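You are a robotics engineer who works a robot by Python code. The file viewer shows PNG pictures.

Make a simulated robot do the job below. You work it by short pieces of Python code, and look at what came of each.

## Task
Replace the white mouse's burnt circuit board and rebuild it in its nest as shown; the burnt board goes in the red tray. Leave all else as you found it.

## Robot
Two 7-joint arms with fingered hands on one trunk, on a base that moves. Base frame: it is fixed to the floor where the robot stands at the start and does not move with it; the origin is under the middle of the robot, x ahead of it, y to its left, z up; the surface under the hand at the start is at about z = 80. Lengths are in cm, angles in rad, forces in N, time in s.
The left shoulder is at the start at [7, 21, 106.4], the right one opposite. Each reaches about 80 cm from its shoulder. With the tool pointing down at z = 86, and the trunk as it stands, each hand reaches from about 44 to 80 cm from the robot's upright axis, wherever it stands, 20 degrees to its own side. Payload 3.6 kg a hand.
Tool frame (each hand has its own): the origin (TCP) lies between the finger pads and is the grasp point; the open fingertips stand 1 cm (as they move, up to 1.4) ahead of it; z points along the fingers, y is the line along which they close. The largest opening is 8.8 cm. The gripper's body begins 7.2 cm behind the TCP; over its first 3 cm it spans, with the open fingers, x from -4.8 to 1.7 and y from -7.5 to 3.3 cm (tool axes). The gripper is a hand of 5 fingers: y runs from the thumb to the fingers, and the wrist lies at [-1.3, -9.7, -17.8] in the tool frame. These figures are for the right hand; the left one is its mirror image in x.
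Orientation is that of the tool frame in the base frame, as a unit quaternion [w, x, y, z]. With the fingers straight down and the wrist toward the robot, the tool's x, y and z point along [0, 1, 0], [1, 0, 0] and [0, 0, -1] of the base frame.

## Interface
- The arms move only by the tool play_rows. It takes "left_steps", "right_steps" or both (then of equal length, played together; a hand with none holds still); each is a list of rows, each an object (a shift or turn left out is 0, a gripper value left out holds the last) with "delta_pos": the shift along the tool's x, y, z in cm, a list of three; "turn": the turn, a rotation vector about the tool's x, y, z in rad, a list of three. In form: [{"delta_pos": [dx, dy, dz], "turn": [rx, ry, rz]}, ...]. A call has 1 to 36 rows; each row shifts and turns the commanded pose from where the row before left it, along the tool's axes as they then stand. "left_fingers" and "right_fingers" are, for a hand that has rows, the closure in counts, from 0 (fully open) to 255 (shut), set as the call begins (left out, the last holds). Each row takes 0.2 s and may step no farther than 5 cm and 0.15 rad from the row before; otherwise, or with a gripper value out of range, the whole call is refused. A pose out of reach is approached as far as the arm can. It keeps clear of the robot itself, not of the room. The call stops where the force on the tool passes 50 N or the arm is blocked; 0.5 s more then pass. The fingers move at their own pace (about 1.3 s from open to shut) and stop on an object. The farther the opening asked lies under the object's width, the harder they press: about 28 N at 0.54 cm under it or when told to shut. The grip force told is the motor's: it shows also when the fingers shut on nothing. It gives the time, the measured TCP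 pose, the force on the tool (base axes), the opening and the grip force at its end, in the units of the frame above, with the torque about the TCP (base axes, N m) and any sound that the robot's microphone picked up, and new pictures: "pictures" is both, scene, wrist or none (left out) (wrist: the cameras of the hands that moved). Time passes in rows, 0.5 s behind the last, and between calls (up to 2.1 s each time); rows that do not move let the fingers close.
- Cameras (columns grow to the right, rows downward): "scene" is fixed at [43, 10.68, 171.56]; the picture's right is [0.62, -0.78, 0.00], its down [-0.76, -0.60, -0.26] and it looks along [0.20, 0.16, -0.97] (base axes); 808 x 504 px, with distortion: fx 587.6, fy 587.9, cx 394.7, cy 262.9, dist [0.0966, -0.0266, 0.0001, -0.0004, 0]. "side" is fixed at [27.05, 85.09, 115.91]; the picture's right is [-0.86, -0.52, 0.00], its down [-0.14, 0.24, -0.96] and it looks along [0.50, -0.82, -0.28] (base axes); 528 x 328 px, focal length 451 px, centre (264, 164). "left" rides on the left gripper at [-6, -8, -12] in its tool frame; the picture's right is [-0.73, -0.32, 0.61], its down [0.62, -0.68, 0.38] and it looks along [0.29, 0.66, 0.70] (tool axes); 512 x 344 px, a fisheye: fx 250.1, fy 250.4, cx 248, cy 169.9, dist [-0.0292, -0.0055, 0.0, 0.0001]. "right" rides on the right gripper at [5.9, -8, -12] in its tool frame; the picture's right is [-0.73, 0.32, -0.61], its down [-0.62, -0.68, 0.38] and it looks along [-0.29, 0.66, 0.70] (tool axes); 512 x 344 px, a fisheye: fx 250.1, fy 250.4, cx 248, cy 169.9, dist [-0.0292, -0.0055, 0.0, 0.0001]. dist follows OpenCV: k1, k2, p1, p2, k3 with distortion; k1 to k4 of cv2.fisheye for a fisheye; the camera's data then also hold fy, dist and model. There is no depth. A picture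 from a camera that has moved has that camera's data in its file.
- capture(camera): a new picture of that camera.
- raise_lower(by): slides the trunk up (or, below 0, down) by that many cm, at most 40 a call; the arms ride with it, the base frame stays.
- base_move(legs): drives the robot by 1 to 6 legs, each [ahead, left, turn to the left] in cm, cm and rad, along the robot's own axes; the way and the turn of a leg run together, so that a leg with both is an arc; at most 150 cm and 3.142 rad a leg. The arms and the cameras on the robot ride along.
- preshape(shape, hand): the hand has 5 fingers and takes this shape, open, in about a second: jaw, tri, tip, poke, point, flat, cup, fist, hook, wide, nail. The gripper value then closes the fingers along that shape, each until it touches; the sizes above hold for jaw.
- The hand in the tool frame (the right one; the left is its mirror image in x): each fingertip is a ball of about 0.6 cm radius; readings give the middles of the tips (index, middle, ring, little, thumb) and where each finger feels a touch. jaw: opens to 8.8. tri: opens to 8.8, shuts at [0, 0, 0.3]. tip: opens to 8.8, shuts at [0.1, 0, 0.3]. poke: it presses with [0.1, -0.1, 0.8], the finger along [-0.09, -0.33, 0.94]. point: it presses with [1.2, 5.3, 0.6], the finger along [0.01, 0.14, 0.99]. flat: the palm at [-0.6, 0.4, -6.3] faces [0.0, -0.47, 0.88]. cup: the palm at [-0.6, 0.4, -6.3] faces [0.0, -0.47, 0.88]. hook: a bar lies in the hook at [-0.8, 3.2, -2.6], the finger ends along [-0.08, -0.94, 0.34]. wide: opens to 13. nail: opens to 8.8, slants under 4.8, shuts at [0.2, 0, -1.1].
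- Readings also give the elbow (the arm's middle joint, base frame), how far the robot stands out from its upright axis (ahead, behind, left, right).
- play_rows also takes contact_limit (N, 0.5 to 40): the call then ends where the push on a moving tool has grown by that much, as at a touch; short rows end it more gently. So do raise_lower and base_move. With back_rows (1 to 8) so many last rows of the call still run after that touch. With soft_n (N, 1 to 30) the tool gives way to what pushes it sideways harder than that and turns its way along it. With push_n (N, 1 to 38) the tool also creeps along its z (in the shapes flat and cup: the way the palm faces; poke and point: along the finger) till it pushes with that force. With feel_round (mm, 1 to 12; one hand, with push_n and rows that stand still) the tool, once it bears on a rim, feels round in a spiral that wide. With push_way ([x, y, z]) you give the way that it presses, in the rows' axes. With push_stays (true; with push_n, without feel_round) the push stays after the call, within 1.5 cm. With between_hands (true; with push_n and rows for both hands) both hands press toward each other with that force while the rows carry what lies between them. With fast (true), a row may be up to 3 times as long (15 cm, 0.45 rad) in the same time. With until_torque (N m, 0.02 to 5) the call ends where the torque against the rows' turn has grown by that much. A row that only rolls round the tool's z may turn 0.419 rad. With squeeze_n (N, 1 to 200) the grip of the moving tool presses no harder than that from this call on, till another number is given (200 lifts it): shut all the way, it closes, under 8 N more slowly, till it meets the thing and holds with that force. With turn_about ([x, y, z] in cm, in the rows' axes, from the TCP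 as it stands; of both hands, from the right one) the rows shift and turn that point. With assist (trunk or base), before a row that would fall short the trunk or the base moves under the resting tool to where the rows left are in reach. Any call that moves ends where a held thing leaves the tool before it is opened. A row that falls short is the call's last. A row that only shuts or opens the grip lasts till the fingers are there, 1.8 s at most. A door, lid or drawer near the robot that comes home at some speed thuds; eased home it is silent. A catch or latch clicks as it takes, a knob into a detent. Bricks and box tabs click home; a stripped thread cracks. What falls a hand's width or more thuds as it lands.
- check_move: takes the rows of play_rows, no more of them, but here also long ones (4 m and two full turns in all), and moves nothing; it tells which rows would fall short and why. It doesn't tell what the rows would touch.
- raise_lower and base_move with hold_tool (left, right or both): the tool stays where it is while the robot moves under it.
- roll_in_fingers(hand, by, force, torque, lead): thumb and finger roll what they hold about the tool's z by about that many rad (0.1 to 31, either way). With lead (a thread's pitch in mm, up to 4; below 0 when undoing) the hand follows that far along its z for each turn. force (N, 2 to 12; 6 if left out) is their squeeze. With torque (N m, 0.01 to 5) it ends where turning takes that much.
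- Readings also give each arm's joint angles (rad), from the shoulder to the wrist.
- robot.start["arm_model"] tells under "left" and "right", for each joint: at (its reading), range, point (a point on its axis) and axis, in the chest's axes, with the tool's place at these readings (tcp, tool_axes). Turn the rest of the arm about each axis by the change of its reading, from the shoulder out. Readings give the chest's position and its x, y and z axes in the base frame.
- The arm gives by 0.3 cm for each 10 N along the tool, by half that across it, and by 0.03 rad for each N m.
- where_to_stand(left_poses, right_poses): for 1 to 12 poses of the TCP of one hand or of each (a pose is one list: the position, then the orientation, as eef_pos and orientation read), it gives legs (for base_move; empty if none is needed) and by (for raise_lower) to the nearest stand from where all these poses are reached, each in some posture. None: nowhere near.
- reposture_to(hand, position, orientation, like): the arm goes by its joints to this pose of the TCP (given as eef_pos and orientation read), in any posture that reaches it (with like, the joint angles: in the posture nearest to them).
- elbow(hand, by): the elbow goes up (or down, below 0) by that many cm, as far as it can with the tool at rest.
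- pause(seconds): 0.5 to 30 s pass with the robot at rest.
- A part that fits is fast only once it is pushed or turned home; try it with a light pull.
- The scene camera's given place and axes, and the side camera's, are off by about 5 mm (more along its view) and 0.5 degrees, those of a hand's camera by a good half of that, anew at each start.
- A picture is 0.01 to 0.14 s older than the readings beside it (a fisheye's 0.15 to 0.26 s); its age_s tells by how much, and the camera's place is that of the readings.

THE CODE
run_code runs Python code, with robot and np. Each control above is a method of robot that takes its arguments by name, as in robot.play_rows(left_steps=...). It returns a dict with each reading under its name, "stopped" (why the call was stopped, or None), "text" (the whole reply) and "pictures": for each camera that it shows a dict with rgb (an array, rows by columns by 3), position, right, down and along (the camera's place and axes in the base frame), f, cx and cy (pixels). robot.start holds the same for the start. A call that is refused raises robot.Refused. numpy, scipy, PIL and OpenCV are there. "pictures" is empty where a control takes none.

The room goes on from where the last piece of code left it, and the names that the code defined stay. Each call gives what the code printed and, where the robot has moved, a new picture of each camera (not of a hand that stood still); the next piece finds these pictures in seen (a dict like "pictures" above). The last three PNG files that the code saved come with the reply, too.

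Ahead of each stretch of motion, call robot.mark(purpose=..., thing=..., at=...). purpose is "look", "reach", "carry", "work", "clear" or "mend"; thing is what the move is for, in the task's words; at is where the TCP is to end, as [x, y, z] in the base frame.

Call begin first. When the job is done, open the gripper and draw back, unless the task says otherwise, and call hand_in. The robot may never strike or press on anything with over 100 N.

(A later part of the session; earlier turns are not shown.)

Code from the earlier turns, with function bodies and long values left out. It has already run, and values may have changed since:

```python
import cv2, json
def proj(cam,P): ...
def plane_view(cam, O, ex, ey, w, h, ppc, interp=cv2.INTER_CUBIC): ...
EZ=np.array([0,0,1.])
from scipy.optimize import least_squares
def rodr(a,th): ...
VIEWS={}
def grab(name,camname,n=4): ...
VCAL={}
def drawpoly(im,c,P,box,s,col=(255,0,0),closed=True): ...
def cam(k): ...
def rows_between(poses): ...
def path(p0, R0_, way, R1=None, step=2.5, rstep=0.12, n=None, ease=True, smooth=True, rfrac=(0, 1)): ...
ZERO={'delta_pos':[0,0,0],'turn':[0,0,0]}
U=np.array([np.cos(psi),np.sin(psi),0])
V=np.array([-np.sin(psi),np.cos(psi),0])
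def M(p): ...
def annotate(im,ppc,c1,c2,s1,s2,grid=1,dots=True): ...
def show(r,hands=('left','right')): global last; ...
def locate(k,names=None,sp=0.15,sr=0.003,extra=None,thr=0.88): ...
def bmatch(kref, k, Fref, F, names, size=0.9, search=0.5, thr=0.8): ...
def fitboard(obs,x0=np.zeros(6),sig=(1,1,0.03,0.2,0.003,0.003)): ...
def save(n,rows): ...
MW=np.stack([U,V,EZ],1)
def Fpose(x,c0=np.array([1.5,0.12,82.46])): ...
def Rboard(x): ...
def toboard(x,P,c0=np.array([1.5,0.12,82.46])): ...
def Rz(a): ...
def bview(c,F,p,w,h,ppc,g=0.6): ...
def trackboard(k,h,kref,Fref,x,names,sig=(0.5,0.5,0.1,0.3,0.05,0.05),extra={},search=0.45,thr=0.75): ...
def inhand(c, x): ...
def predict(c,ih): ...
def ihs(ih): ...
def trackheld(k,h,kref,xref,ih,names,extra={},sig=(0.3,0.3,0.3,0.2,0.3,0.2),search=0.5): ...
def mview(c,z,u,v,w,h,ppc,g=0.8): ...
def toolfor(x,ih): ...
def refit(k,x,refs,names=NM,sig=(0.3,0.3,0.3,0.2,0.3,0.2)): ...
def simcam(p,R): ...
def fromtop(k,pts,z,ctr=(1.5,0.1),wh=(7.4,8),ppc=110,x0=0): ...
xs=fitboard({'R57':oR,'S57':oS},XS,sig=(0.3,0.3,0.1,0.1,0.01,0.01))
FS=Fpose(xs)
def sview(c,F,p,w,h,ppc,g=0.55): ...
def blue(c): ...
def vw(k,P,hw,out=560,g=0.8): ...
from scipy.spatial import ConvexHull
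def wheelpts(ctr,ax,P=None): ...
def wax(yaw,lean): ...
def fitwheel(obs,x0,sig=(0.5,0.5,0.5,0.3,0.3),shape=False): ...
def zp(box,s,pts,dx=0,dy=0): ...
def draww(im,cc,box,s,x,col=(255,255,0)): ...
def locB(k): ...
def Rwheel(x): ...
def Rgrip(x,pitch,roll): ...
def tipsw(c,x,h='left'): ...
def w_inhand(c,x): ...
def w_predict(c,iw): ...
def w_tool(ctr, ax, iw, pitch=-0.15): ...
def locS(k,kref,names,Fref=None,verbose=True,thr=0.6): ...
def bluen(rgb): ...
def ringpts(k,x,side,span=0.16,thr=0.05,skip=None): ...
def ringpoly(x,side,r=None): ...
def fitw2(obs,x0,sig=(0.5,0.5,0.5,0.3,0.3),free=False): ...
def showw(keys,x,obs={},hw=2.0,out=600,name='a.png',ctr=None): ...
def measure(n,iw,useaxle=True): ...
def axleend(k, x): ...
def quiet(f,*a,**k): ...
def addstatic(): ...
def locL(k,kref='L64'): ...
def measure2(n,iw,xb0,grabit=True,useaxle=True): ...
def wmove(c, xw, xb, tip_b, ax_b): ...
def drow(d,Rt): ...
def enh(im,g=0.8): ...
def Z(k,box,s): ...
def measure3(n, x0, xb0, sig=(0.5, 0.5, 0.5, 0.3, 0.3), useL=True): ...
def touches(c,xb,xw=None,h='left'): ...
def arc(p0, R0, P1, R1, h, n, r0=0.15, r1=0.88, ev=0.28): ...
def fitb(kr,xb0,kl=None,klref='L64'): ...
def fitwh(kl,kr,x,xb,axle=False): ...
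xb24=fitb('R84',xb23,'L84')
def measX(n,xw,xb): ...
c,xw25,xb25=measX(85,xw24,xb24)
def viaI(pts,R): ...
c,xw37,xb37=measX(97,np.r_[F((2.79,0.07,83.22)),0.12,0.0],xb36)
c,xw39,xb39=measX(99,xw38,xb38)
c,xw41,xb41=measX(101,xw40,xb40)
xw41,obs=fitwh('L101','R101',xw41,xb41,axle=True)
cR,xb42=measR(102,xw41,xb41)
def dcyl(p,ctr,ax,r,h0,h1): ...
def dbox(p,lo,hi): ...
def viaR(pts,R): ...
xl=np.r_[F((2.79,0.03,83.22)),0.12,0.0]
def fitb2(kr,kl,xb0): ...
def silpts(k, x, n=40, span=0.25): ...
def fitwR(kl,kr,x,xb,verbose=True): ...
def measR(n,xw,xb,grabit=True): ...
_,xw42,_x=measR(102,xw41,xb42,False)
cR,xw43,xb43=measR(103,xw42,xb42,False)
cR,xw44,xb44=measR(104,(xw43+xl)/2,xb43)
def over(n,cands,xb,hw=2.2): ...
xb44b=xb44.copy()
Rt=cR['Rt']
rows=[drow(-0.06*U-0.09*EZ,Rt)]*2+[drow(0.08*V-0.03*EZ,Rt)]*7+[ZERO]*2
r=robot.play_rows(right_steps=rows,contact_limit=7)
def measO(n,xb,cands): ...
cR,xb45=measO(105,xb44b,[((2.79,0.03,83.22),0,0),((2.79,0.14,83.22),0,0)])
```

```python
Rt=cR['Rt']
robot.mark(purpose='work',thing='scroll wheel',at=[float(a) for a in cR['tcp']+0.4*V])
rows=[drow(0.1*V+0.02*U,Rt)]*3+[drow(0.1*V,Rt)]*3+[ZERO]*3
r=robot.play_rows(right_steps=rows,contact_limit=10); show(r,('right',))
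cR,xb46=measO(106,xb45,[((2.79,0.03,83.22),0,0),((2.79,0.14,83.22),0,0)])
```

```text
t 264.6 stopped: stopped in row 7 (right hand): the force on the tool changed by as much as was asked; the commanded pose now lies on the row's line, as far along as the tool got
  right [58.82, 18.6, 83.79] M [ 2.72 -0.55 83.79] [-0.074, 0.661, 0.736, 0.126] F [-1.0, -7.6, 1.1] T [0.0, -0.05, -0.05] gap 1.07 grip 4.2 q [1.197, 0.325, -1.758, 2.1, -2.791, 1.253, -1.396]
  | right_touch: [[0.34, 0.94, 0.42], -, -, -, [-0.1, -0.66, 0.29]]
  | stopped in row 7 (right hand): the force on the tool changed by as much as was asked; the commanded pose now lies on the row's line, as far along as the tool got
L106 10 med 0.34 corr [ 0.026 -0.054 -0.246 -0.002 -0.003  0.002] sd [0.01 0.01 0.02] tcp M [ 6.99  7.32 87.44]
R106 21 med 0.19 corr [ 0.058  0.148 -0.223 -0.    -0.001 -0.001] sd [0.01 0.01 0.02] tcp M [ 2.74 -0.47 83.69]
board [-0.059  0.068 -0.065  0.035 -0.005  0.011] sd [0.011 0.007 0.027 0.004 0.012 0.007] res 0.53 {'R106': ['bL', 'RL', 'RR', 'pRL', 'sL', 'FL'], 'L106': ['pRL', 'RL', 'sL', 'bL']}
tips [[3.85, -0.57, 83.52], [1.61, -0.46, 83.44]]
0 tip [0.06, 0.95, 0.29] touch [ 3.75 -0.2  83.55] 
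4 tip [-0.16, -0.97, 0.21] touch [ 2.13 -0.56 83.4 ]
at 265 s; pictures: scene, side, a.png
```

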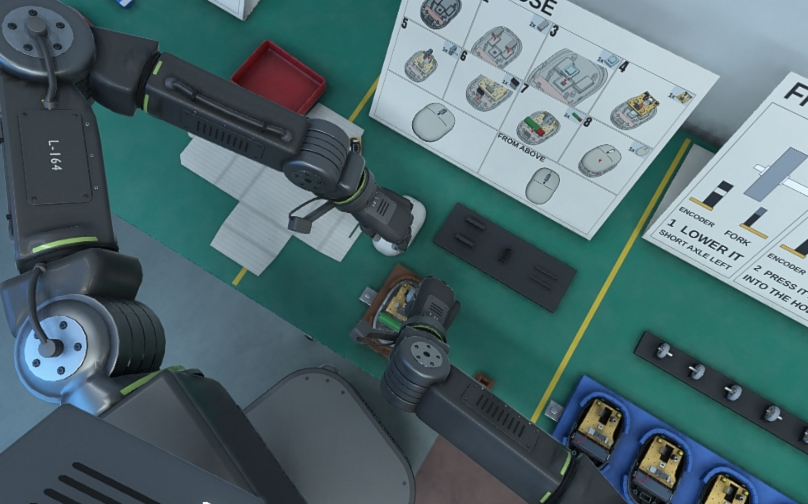

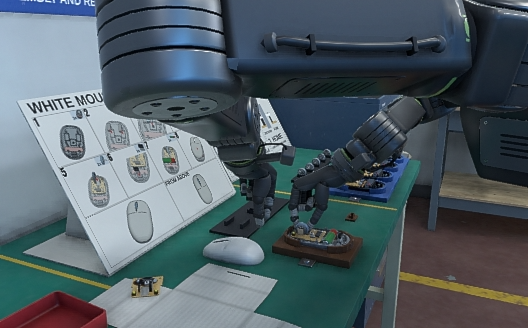

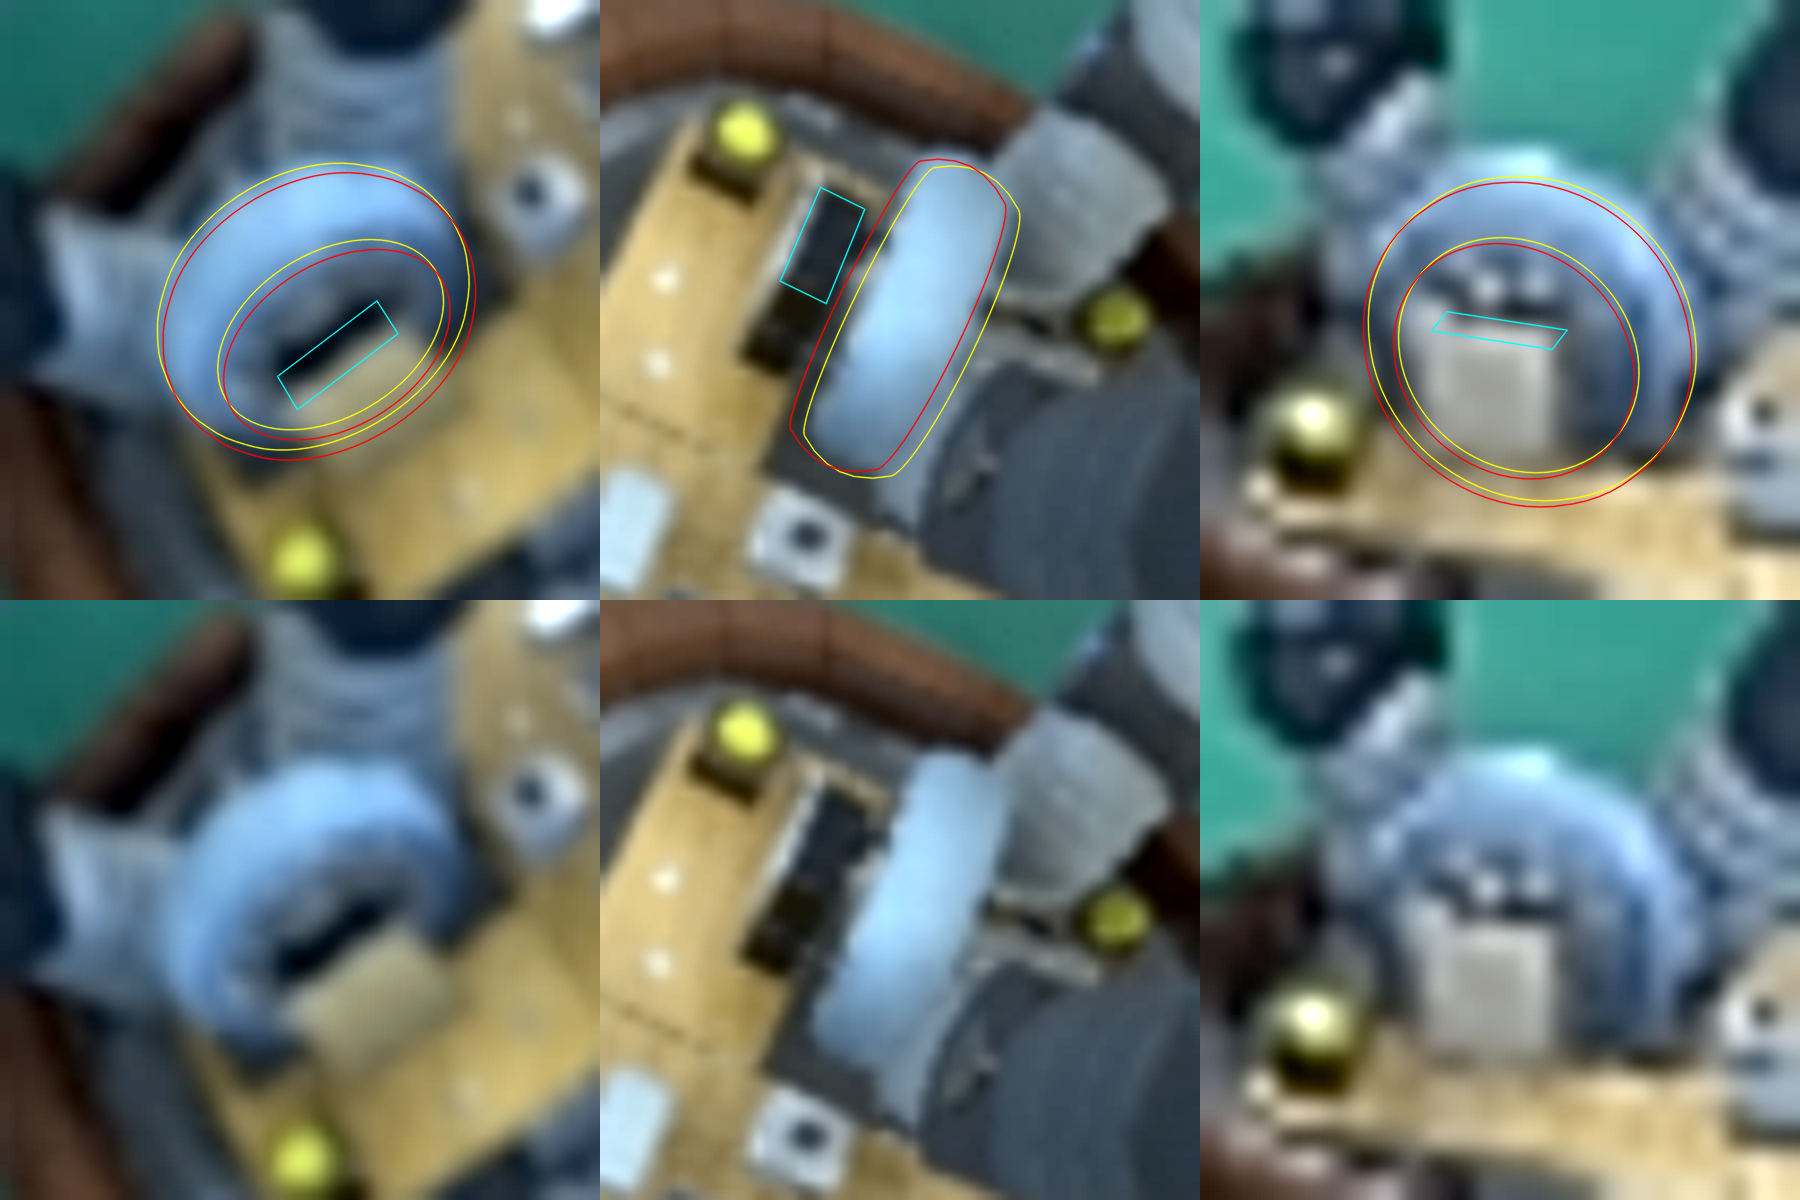

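```python
ks=[k for k in VIEWS if k[0] in 'LR' and k[1:].rstrip('b').isdigit() and 11<=int(k[1:].rstrip('b'))<=40]
ims=[]
for k in ks:
    cc=cam(k); P=FS((2.8,0.1,83.2)); d=P-cc['position']
    if np.linalg.norm(d)>26 or d@cc['along']<0.5*np.linalg.norm(d): continue
    cc,b2,s2,im=vw(k,P,2.6,225,0.7); cv2.putText(im,k+' %.0f,%.0f'%tuple(M(cc['position'])[:2]),(3,14),0,0.5,(255,0,0),1); ims.append(im)
print(len(ims)); save('a.png',[ims[i:i+8] for i in range(0,len(ims),8)])
```

```text
40
at 265 s; pictures: a.png
```

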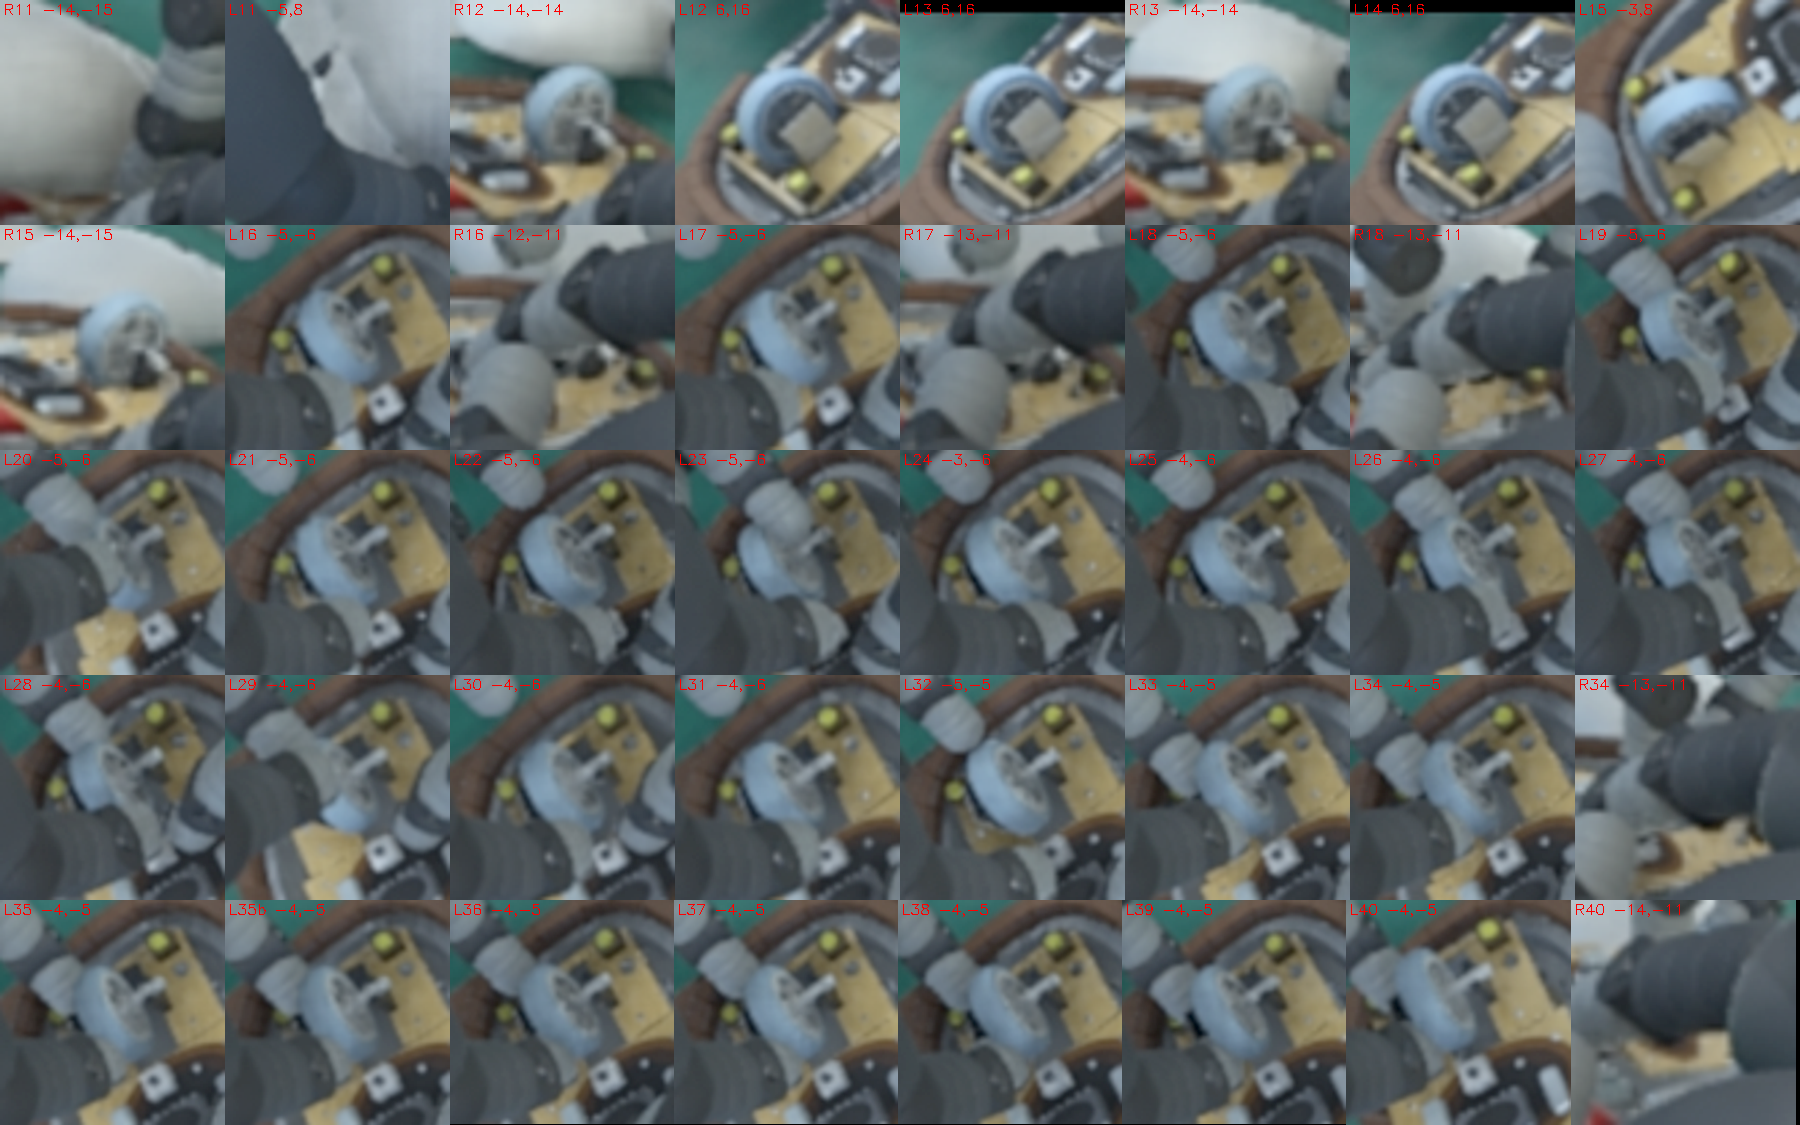

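```python
def fitmulti(views,p0=(2.79,0.1,83.2),fix=False):
    # views: {key:(board pose, side, use axle)}; wheel pose in board coordinates
    def X(q,xb): return np.r_[Fpose(xb)(q[:3]),0.12+xb[3]+q[3],q[4]]
    q=np.r_[p0,0,0]
    for it in range(4):
        ob={k:(ringpts(k,X(q,xb),s),axleend(k,X(q,xb)) if a and it else None) for k,(xb,s,a) in views.items()}
        def res(z):
            out=[]
            for k,(xb,s,a) in views.items():
                x=X(z,xb); cc=cam(k); Hh=ConvexHull(proj(cc,ringpoly(x,s))).equations; out+=list((ob[k][0]@Hh[:,:2].T+Hh[:,2]).max(1)/0.5)
                if ob[k][1] is not None: out+=list((proj(cc,x[:3]-1.27*wax(x[3],x[4]))[0]-ob[k][1])/0.4)
            return np.r_[out,z[3:]/(0.005 if fix else 0.1)]
        s_=least_squares(res,q,loss='soft_l1',x_scale=0.1); q=s_.x
    print(list(views),q.round(3),np.sqrt(np.diag(np.linalg.inv(s_.jac.T@s_.jac))).round(3)); return q
XB={}
for k in ('L12','L14','L15'):
    if k not in VCAL: quiet(locate,k)
    ref,xr=('L101',xb41) if k=='L15' else ('L102',xb42)
    o=bmatch(ref,k,Fpose(xr),FS,['bR','bL','RL','RR','sR','sL','pRL','FL'],thr=0.65,size=0.8,search=0.35); XB[k]=fitboard({k:o},xs,sig=(0.3,0.3,0.01,0.05,0.003,0.003))
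for k in ('L16','L17','L21','L31','L34','L38','L39'):
    if k not in VCAL: quiet(locate,k)
    o=bmatch('R63',k,FS,FS,['bR','RL','RR','sR','sL','pFR','pRL','dpi'],thr=0.6,size=0.8,search=0.35); XB[k]=quiet(fitboard,{k:o},xs,sig=(0.3,0.3,0.01,0.05,0.003,0.003))
for fx in (False,True):
    for k in ('L16','L17','L21','L31','L34','L38','L39'): fitmulti({'L15':(XB['L15'],1,False),k:(XB[k],-1,True)},fix=fx)
    for n,xk in ((84,xb24),(85,xb25),(97,xb37),(99,xb39)): fitmulti({'L%d'%n:(xk,1,False),'R%d'%n:(xk,-1,n==85)},fix=fx)
ims=[bview(cam(k),Fpose(xk),(2.8,0.2,83.63),3.4,3.4,130,0.8) for k,xk in (('L15',XB['L15']),('L97',xb37),('L14',XB['L14']),('L106',xb46))]
save('a.png',[ims])
```

```text
board [-0.014 -0.005 -0.006  0.007 -0.005 -0.   ] sd [0.012 0.019 0.01  0.005 0.003 0.003] res 0.8 {'L12': ['bR', 'bL', 'RL', 'RR', 'sL', 'pRL']}
board [-0.036 -0.044 -0.01   0.011 -0.006 -0.003] sd [0.011 0.02  0.01  0.004 0.003 0.003] res 1.76 {'L14': ['bR', 'bL', 'RL', 'RR', 'sL', 'pRL', 'FL']}
board [ 0.005 -0.025 -0.003 -0.008 -0.004  0.   ] sd [0.009 0.01  0.01  0.003 0.003 0.003] res 0.48 {'L15': ['bR', 'bL', 'RL', 'RR', 'sR', 'sL', 'pRL', 'FL']}
['L15', 'L16'] [ 2.812e+00  1.590e-01  8.315e+01  4.000e-03 -2.300e-02] [0.015 0.016 0.021 0.014 0.019]
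['L15', 'L17'] [ 2.8360e+00  1.0400e-01  8.3129e+01 -1.5000e-02 -8.0000e-02] [0.015 0.016 0.021 0.014 0.019]
['L15', 'L21'] [ 2.7980e+00  1.1500e-01  8.3148e+01 -4.4000e-02 -7.5000e-02] [0.013 0.014 0.018 0.012 0.016]
['L15', 'L31'] [ 2.8230e+00  1.4200e-01  8.3184e+01  6.0000e-03 -5.9000e-02] [0.014 0.012 0.02  0.013 0.015]
['L15', 'L34'] [ 2.8220e+00  1.3700e-01  8.3159e+01 -1.2000e-02 -4.0000e-02] [0.014 0.017 0.02  0.015 0.02 ]
['L15', 'L38'] [ 2.8380e+00  9.8000e-02  8.3108e+01 -1.6000e-02 -6.4000e-02] [0.015 0.012 0.019 0.014 0.014]
['L15', 'L39'] [ 2.8750e+00  1.3900e-01  8.3081e+01  4.7000e-02 -1.6000e-02] [0.015 0.013 0.019 0.014 0.014]
['L84', 'R84'] [ 2.8040e+00  1.9000e-02  8.3197e+01 -8.1000e-02 -1.7000e-02] [0.01  0.012 0.013 0.013 0.014]
['L85', 'R85'] [ 2.764e+00  3.400e-02  8.321e+01 -4.500e-02 -2.000e-03] [0.01  0.01  0.012 0.012 0.012]
['L97', 'R97'] [ 2.789e+00  3.800e-02  8.320e+01 -2.800e-02 -1.200e-02] [0.01  0.013 0.012 0.013 0.015]
['L99', 'R99'] [ 2.7650e+00 -4.0000e-03  8.3226e+01 -3.8000e-02 -1.2000e-02] [0.01  0.013 0.011 0.014 0.014]
['L15', 'L16'] [ 2.8200e+00  1.7300e-01  8.3141e+01  1.0000e-03 -2.0000e-03] [0.014 0.01  0.02  0.005 0.005]
['L15', 'L17'] [ 2.8330e+00  1.7000e-01  8.3144e+01  2.0000e-03 -2.0000e-03] [0.015 0.01  0.021 0.005 0.005]
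['L15', 'L21'] [ 2.7980e+00  1.7500e-01  8.3153e+01 -3.0000e-03 -1.0000e-03] [0.014 0.01  0.019 0.006 0.005]
['L15', 'L31'] [ 2.8390e+00  1.7600e-01  8.3172e+01  5.0000e-03 -3.0000e-03] [0.014 0.011 0.021 0.007 0.006]
['L15', 'L34'] [ 2.8250e+00  1.5300e-01  8.3153e+01  1.0000e-03 -2.0000e-03] [0.014 0.01  0.022 0.005 0.005]
['L15', 'L38'] [ 2.8390e+00  1.3300e-01  8.3106e+01  2.0000e-03 -3.0000e-03] [0.015 0.01  0.021 0.005 0.006]
['L15', 'L39'] [ 2.8570e+00  1.2900e-01  8.3105e+01  6.0000e-03 -4.0000e-03] [0.016 0.01  0.021 0.008 0.007]
['L84', 'R84'] [ 2.8080e+00  5.4000e-02  8.3197e+01 -2.6000e-02  1.0000e-03] [0.012 0.011 0.014 0.015 0.005]
['L85', 'R85'] [ 2.7680e+00  4.6000e-02  8.3205e+01 -1.1000e-02  1.0000e-03] [0.01  0.009 0.012 0.01  0.005]
['L97', 'R97'] [ 2.7900e+00  4.7000e-02  8.3196e+01 -6.0000e-03 -2.0000e-03] [0.01  0.009 0.012 0.008 0.005]
['L99', 'R99'] [ 2.7680e+00  1.1000e-02  8.3228e+01 -9.0000e-03 -0.0000e+00] [0.01  0.009 0.011 0.01  0.005]
at 265 s; pictures: a.png
```

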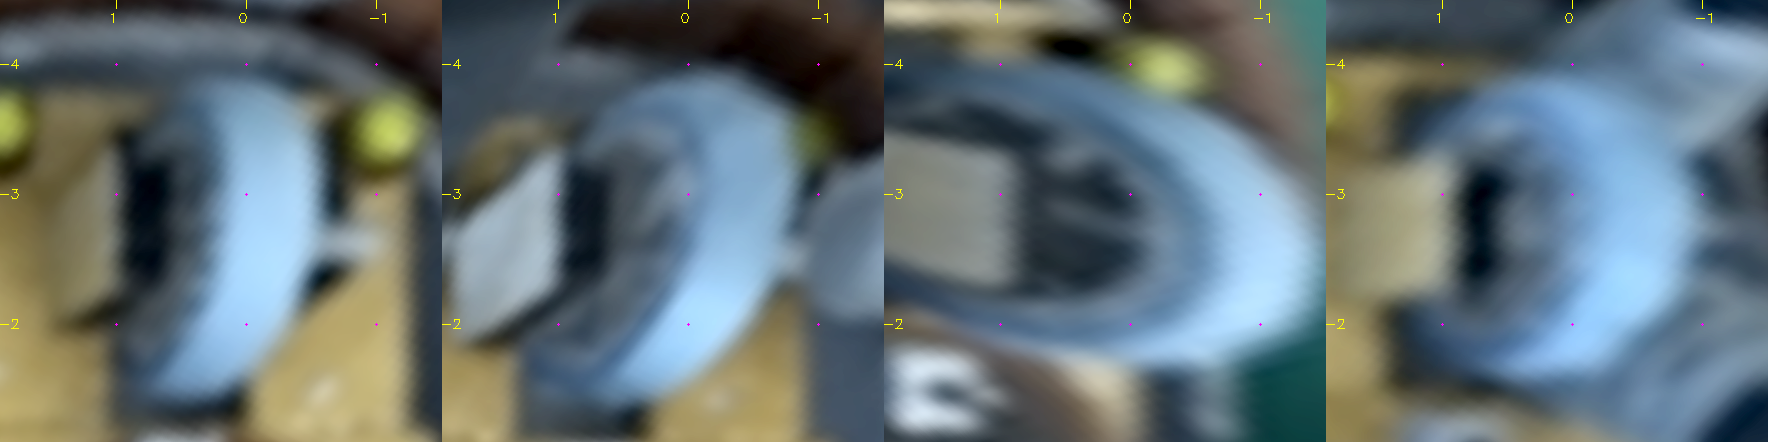

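```python
Rt=cR['Rt']
robot.mark(purpose='work',thing='scroll wheel',at=[float(a) for a in cR['tcp']+0.3*V])
rows=[drow(0.07*V-0.025*EZ,Rt)]*7+[ZERO]*4
r=robot.play_rows(right_steps=rows,contact_limit=11); show(r,('right',))
cR,xb47=measO(107,xb46,[((2.79,0.04,83.21),0,0),((2.8,0.14,83.2),0,0)])
```

```text
t 267.1 stopped: None
  right [58.87, 18.7, 83.67] M [ 2.79 -0.46 83.67] [-0.072, 0.663, 0.735, 0.124] F [-0.4, -16.4, 4.1] T [-0.04, 0.02, -0.1] gap 1.19 grip 5.2 q [1.251, 0.302, -1.808, 2.093, -2.777, 1.243, -1.337]
  | left_mean force: [0.09, -0.17, 0.04]
  | right_mean force: [-0.68, -15.02, 4.32]
  | right_touch: [[0.34, 0.99, 0.42], -, -, -, [-0.35, -0.84, 0.45]]
L107 10 med 0.25 corr [-0.096  0.039 -0.037 -0.002 -0.002  0.002] sd [0.01 0.01 0.02] tcp M [ 6.96  7.18 87.46]
R107 21 med 0.21 corr [ 0.     0.136 -0.101  0.003 -0.    -0.001] sd [0.01 0.01 0.02] tcp M [ 2.74 -0.38 83.69]
board [-0.052  0.07  -0.063  0.038 -0.01   0.005] sd [0.011 0.007 0.027 0.004 0.012 0.007] res 0.46 {'R107': ['bL', 'RL', 'RR', 'pRL', 'sL', 'FL'], 'L107': ['pRL', 'RL', 'sL', 'bL']}
tips [[3.85, -0.5, 83.5], [1.61, -0.37, 83.44]]
0 tip [0.06, 0.95, 0.29] touch [ 3.8  -0.14 83.54] 
4 tip [-0.16, -0.97, 0.21] touch [ 1.96 -0.66 83.15]
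at 267 s; pictures: scene, side, a.png
```

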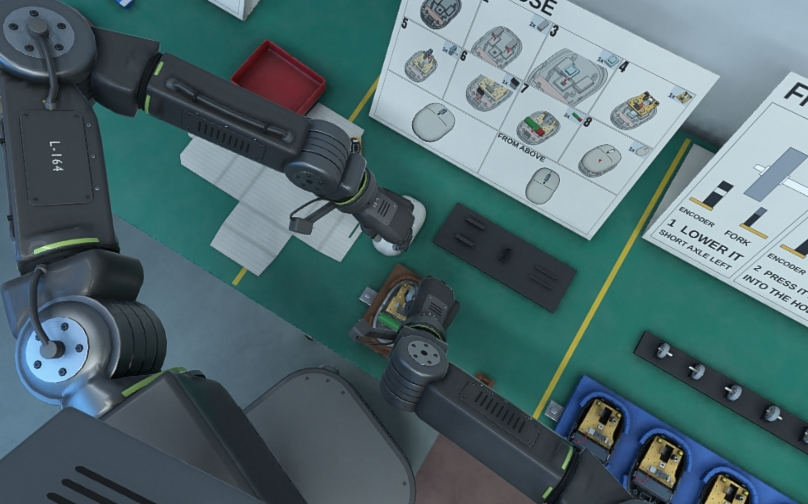

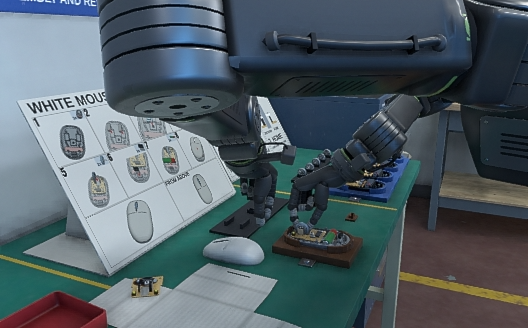

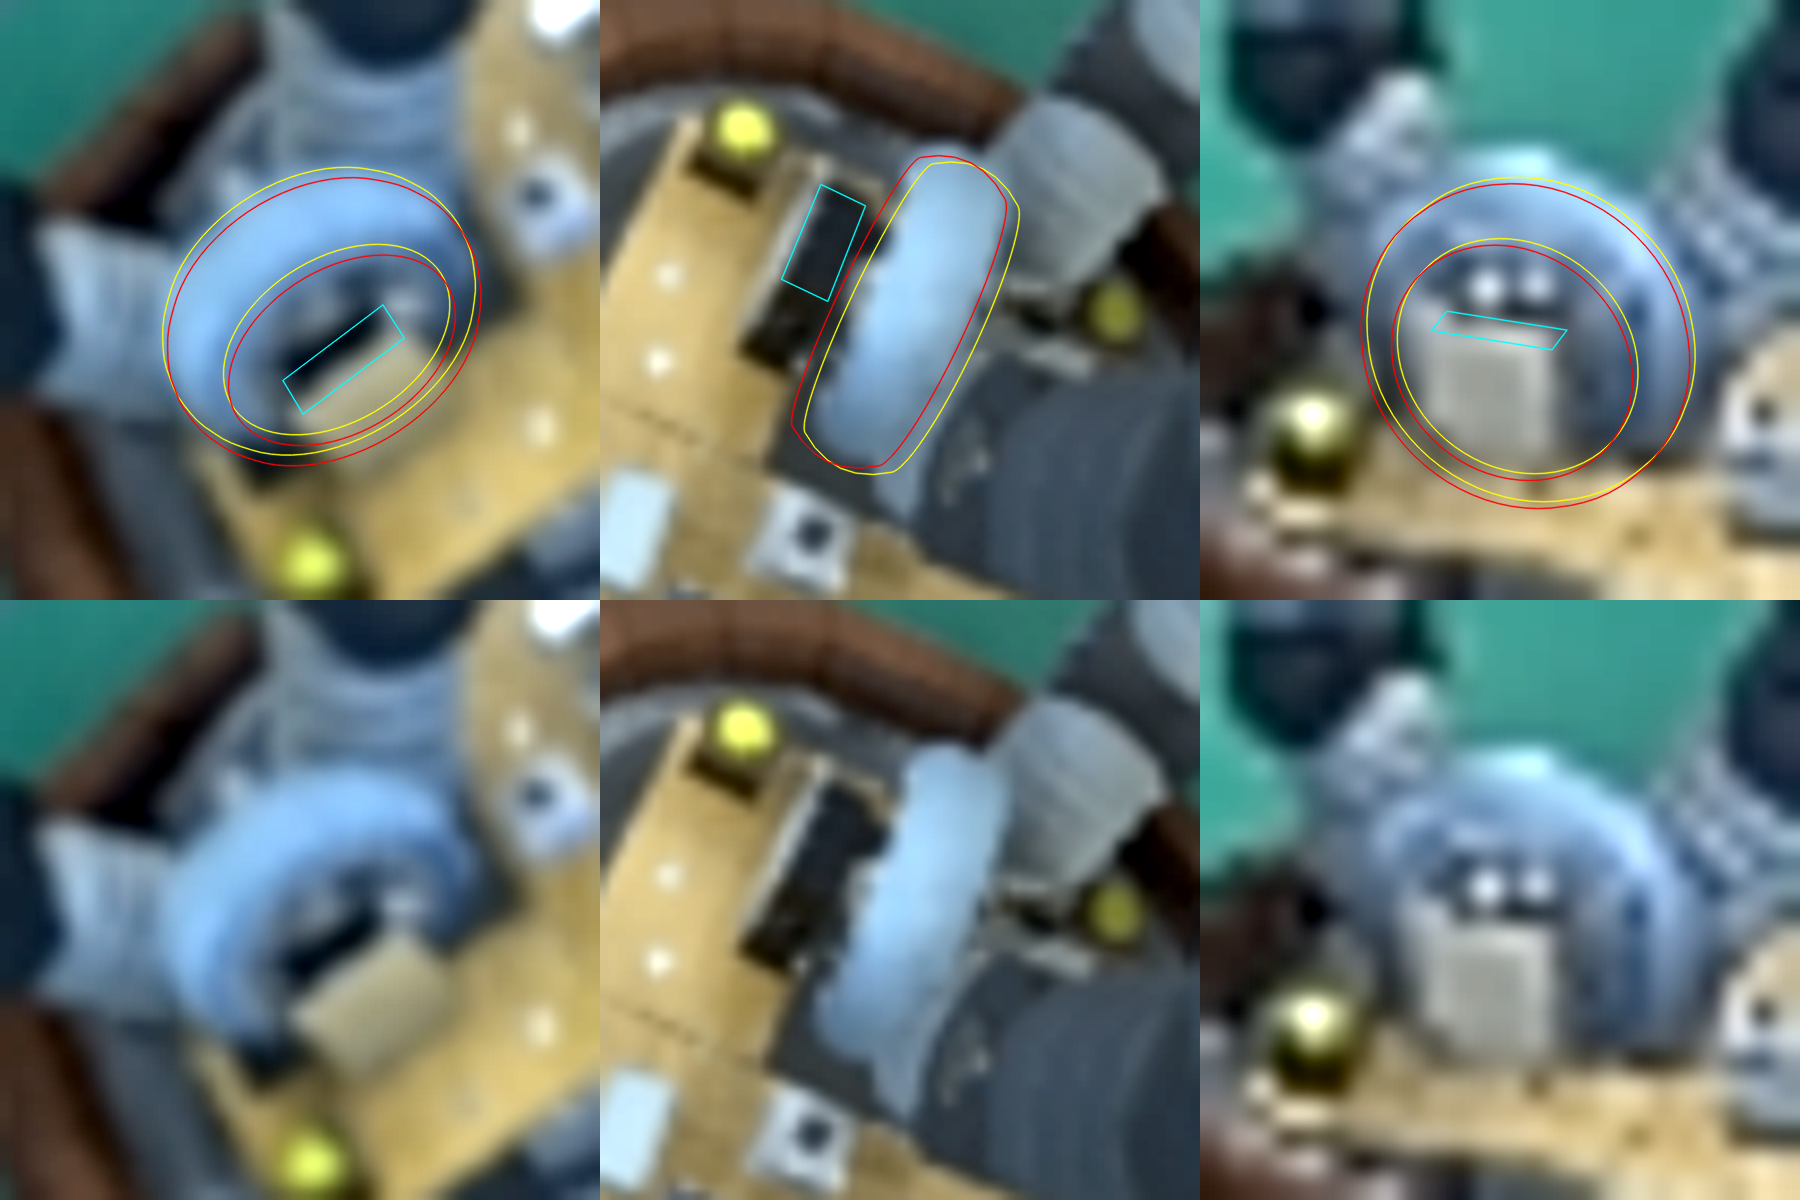

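```python
def toolview(kc,kh,x0=0.0,yc=0,zc=-1.0,w=7,h=5,ppc=120,flip=1):
    ch=cam(kh); P=ch['tcp']+ch['Rt']@np.array([x0,yc,zc]); im=plane_view(cam(kc),P,flip*ch['Rt'][:,1],ch['Rt'][:,2],w,h,ppc); im=enh(im,0.6)
    d=ch['Rt'].T@(P-cam(kc)['position']); print(kc,(d/np.linalg.norm(d)).round(2),np.linalg.norm(d).round(1))
    return annotate(im,ppc,yc,zc,flip,1)
save('a.png',[[toolview('R77','L77'),toolview('R76','L76')],[toolview('L102','R102'),toolview('D102','R102')]])
```

```text
R77 [-0.82 -0.48  0.32] 15.8
R76 [-0.74 -0.52  0.43] 16.5
L102 [-0.92  0.07  0.39] 21.0
D102 [-0.95  0.27  0.13] 81.1
at 267 s; pictures: a.png
```

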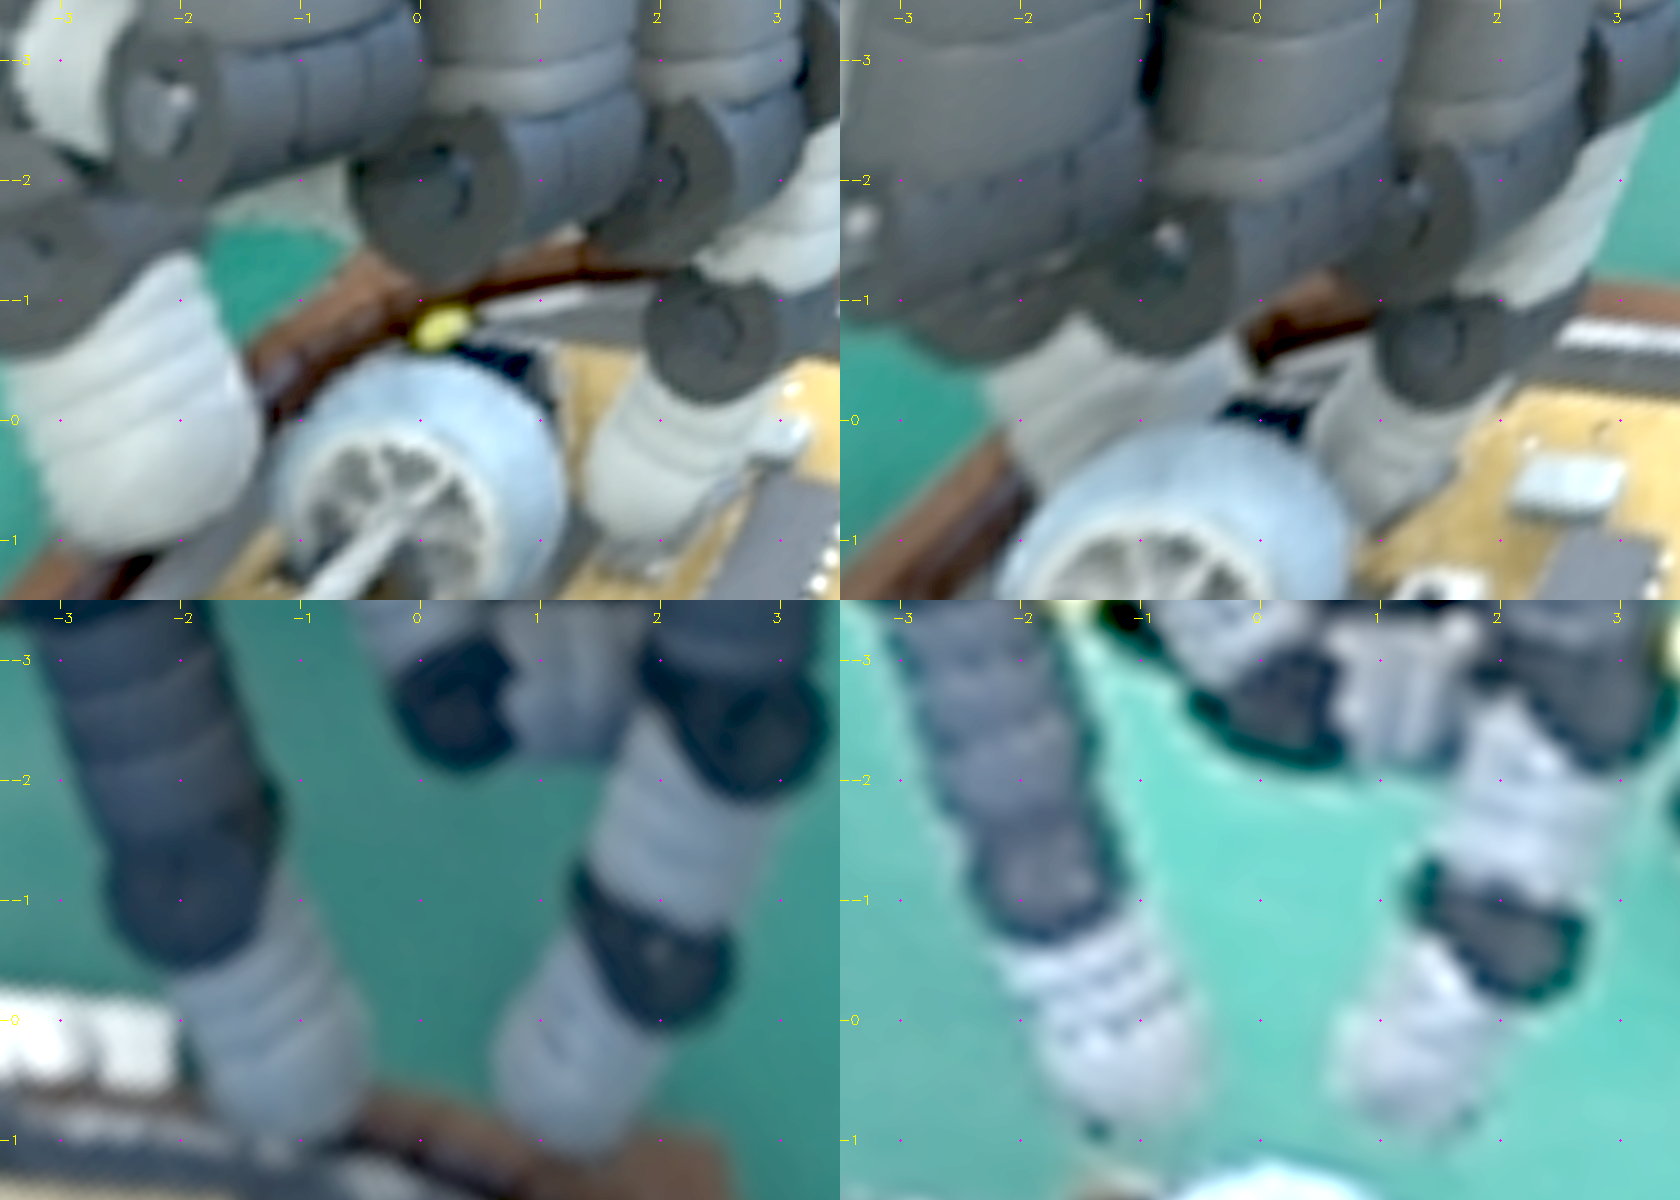

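```python
Rt=cR['Rt']; Pi=cR['tcp']+Rt@np.array([0.06,1.0,0.33])
Rm=rodr(EZ,-0.2)@rodr(V,0.085); R1=Rm@Rt; P1=Pi+Rm@(cR['tcp']-Pi)-0.04*V
rows=rows_between(path(cR['tcp'],Rt,[P1],R1,n=6))+[ZERO]*3
print(robot.check_move(right_steps=rows)['text'][:200])
robot.mark(purpose='work',thing='scroll wheel',at=[float(a) for a in P1])
r=robot.play_rows(right_steps=rows,right_fingers=216,contact_limit=12); show(r,('right',))
cR,xb48=measO(108,xb47,[((2.79,0.04,83.21),0,0),((2.8,0.14,83.2),0,0)])
```

```text
every row is in reach
right fingertips at the last pose, as now bent (base frame): [[59.9, 19.6, 83.3], [58.3, 17.6, 87.9], [58.0, 16.1, 88.1], [57.8, 15.0, 88.3], [57.8, 19.5, 83.3]]
t 269.6 stopped: stopped in row 4 (right hand): the force on the tool changed by as much as was asked; the commanded pose now lies on the row's line, as far along as the tool got
  right [58.83, 18.7, 83.63] M [ 2.75 -0.45 83.63] [-0.074, 0.685, 0.715, 0.117] F [-0.9, -7.3, 2.5] T [0.02, -0.02, -0.03] gap 1.2 grip 0.0 q [1.3, 0.271, -1.845, 2.089, -2.74, 1.281, -1.25]
  | right_touch: [[0.41, 1.01, 0.41], -, -, -, [-0.14, -0.92, 0.38]]
  | stopped in row 4 (right hand): the force on the tool changed by as much as was asked; the commanded pose now lies on the row's line, as far along as the tool got
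L108 10 med 0.27 corr [ 0.137 -0.095 -0.106 -0.003 -0.003  0.002] sd [0.01 0.01 0.02] tcp M [ 7.    7.31 87.46]
R108 20 med 0.22 corr [ 0.009  0.149 -0.104  0.001  0.001 -0.004] sd [0.01 0.01 0.02] tcp M [ 2.71 -0.36 83.65]
board [-0.046  0.076 -0.022  0.032 -0.014  0.011] sd [0.011 0.008 0.027 0.004 0.011 0.007] res 0.47 {'R108': ['bL', 'RL', 'RR', 'pRL', 'sL', 'FL'], 'L108': ['pRL', 'RL', 'sL', 'bL']}
tips [[3.81, -0.55, 83.41], [1.58, -0.29, 83.38]]
0 tip [0.06, 0.95, 0.29] touch [ 3.81 -0.12 83.48] 
4 tip [-0.22, -1.03, 0.11] touch [ 1.84 -0.42 83.21]
at 270 s; pictures: scene, right, side, a.png
```

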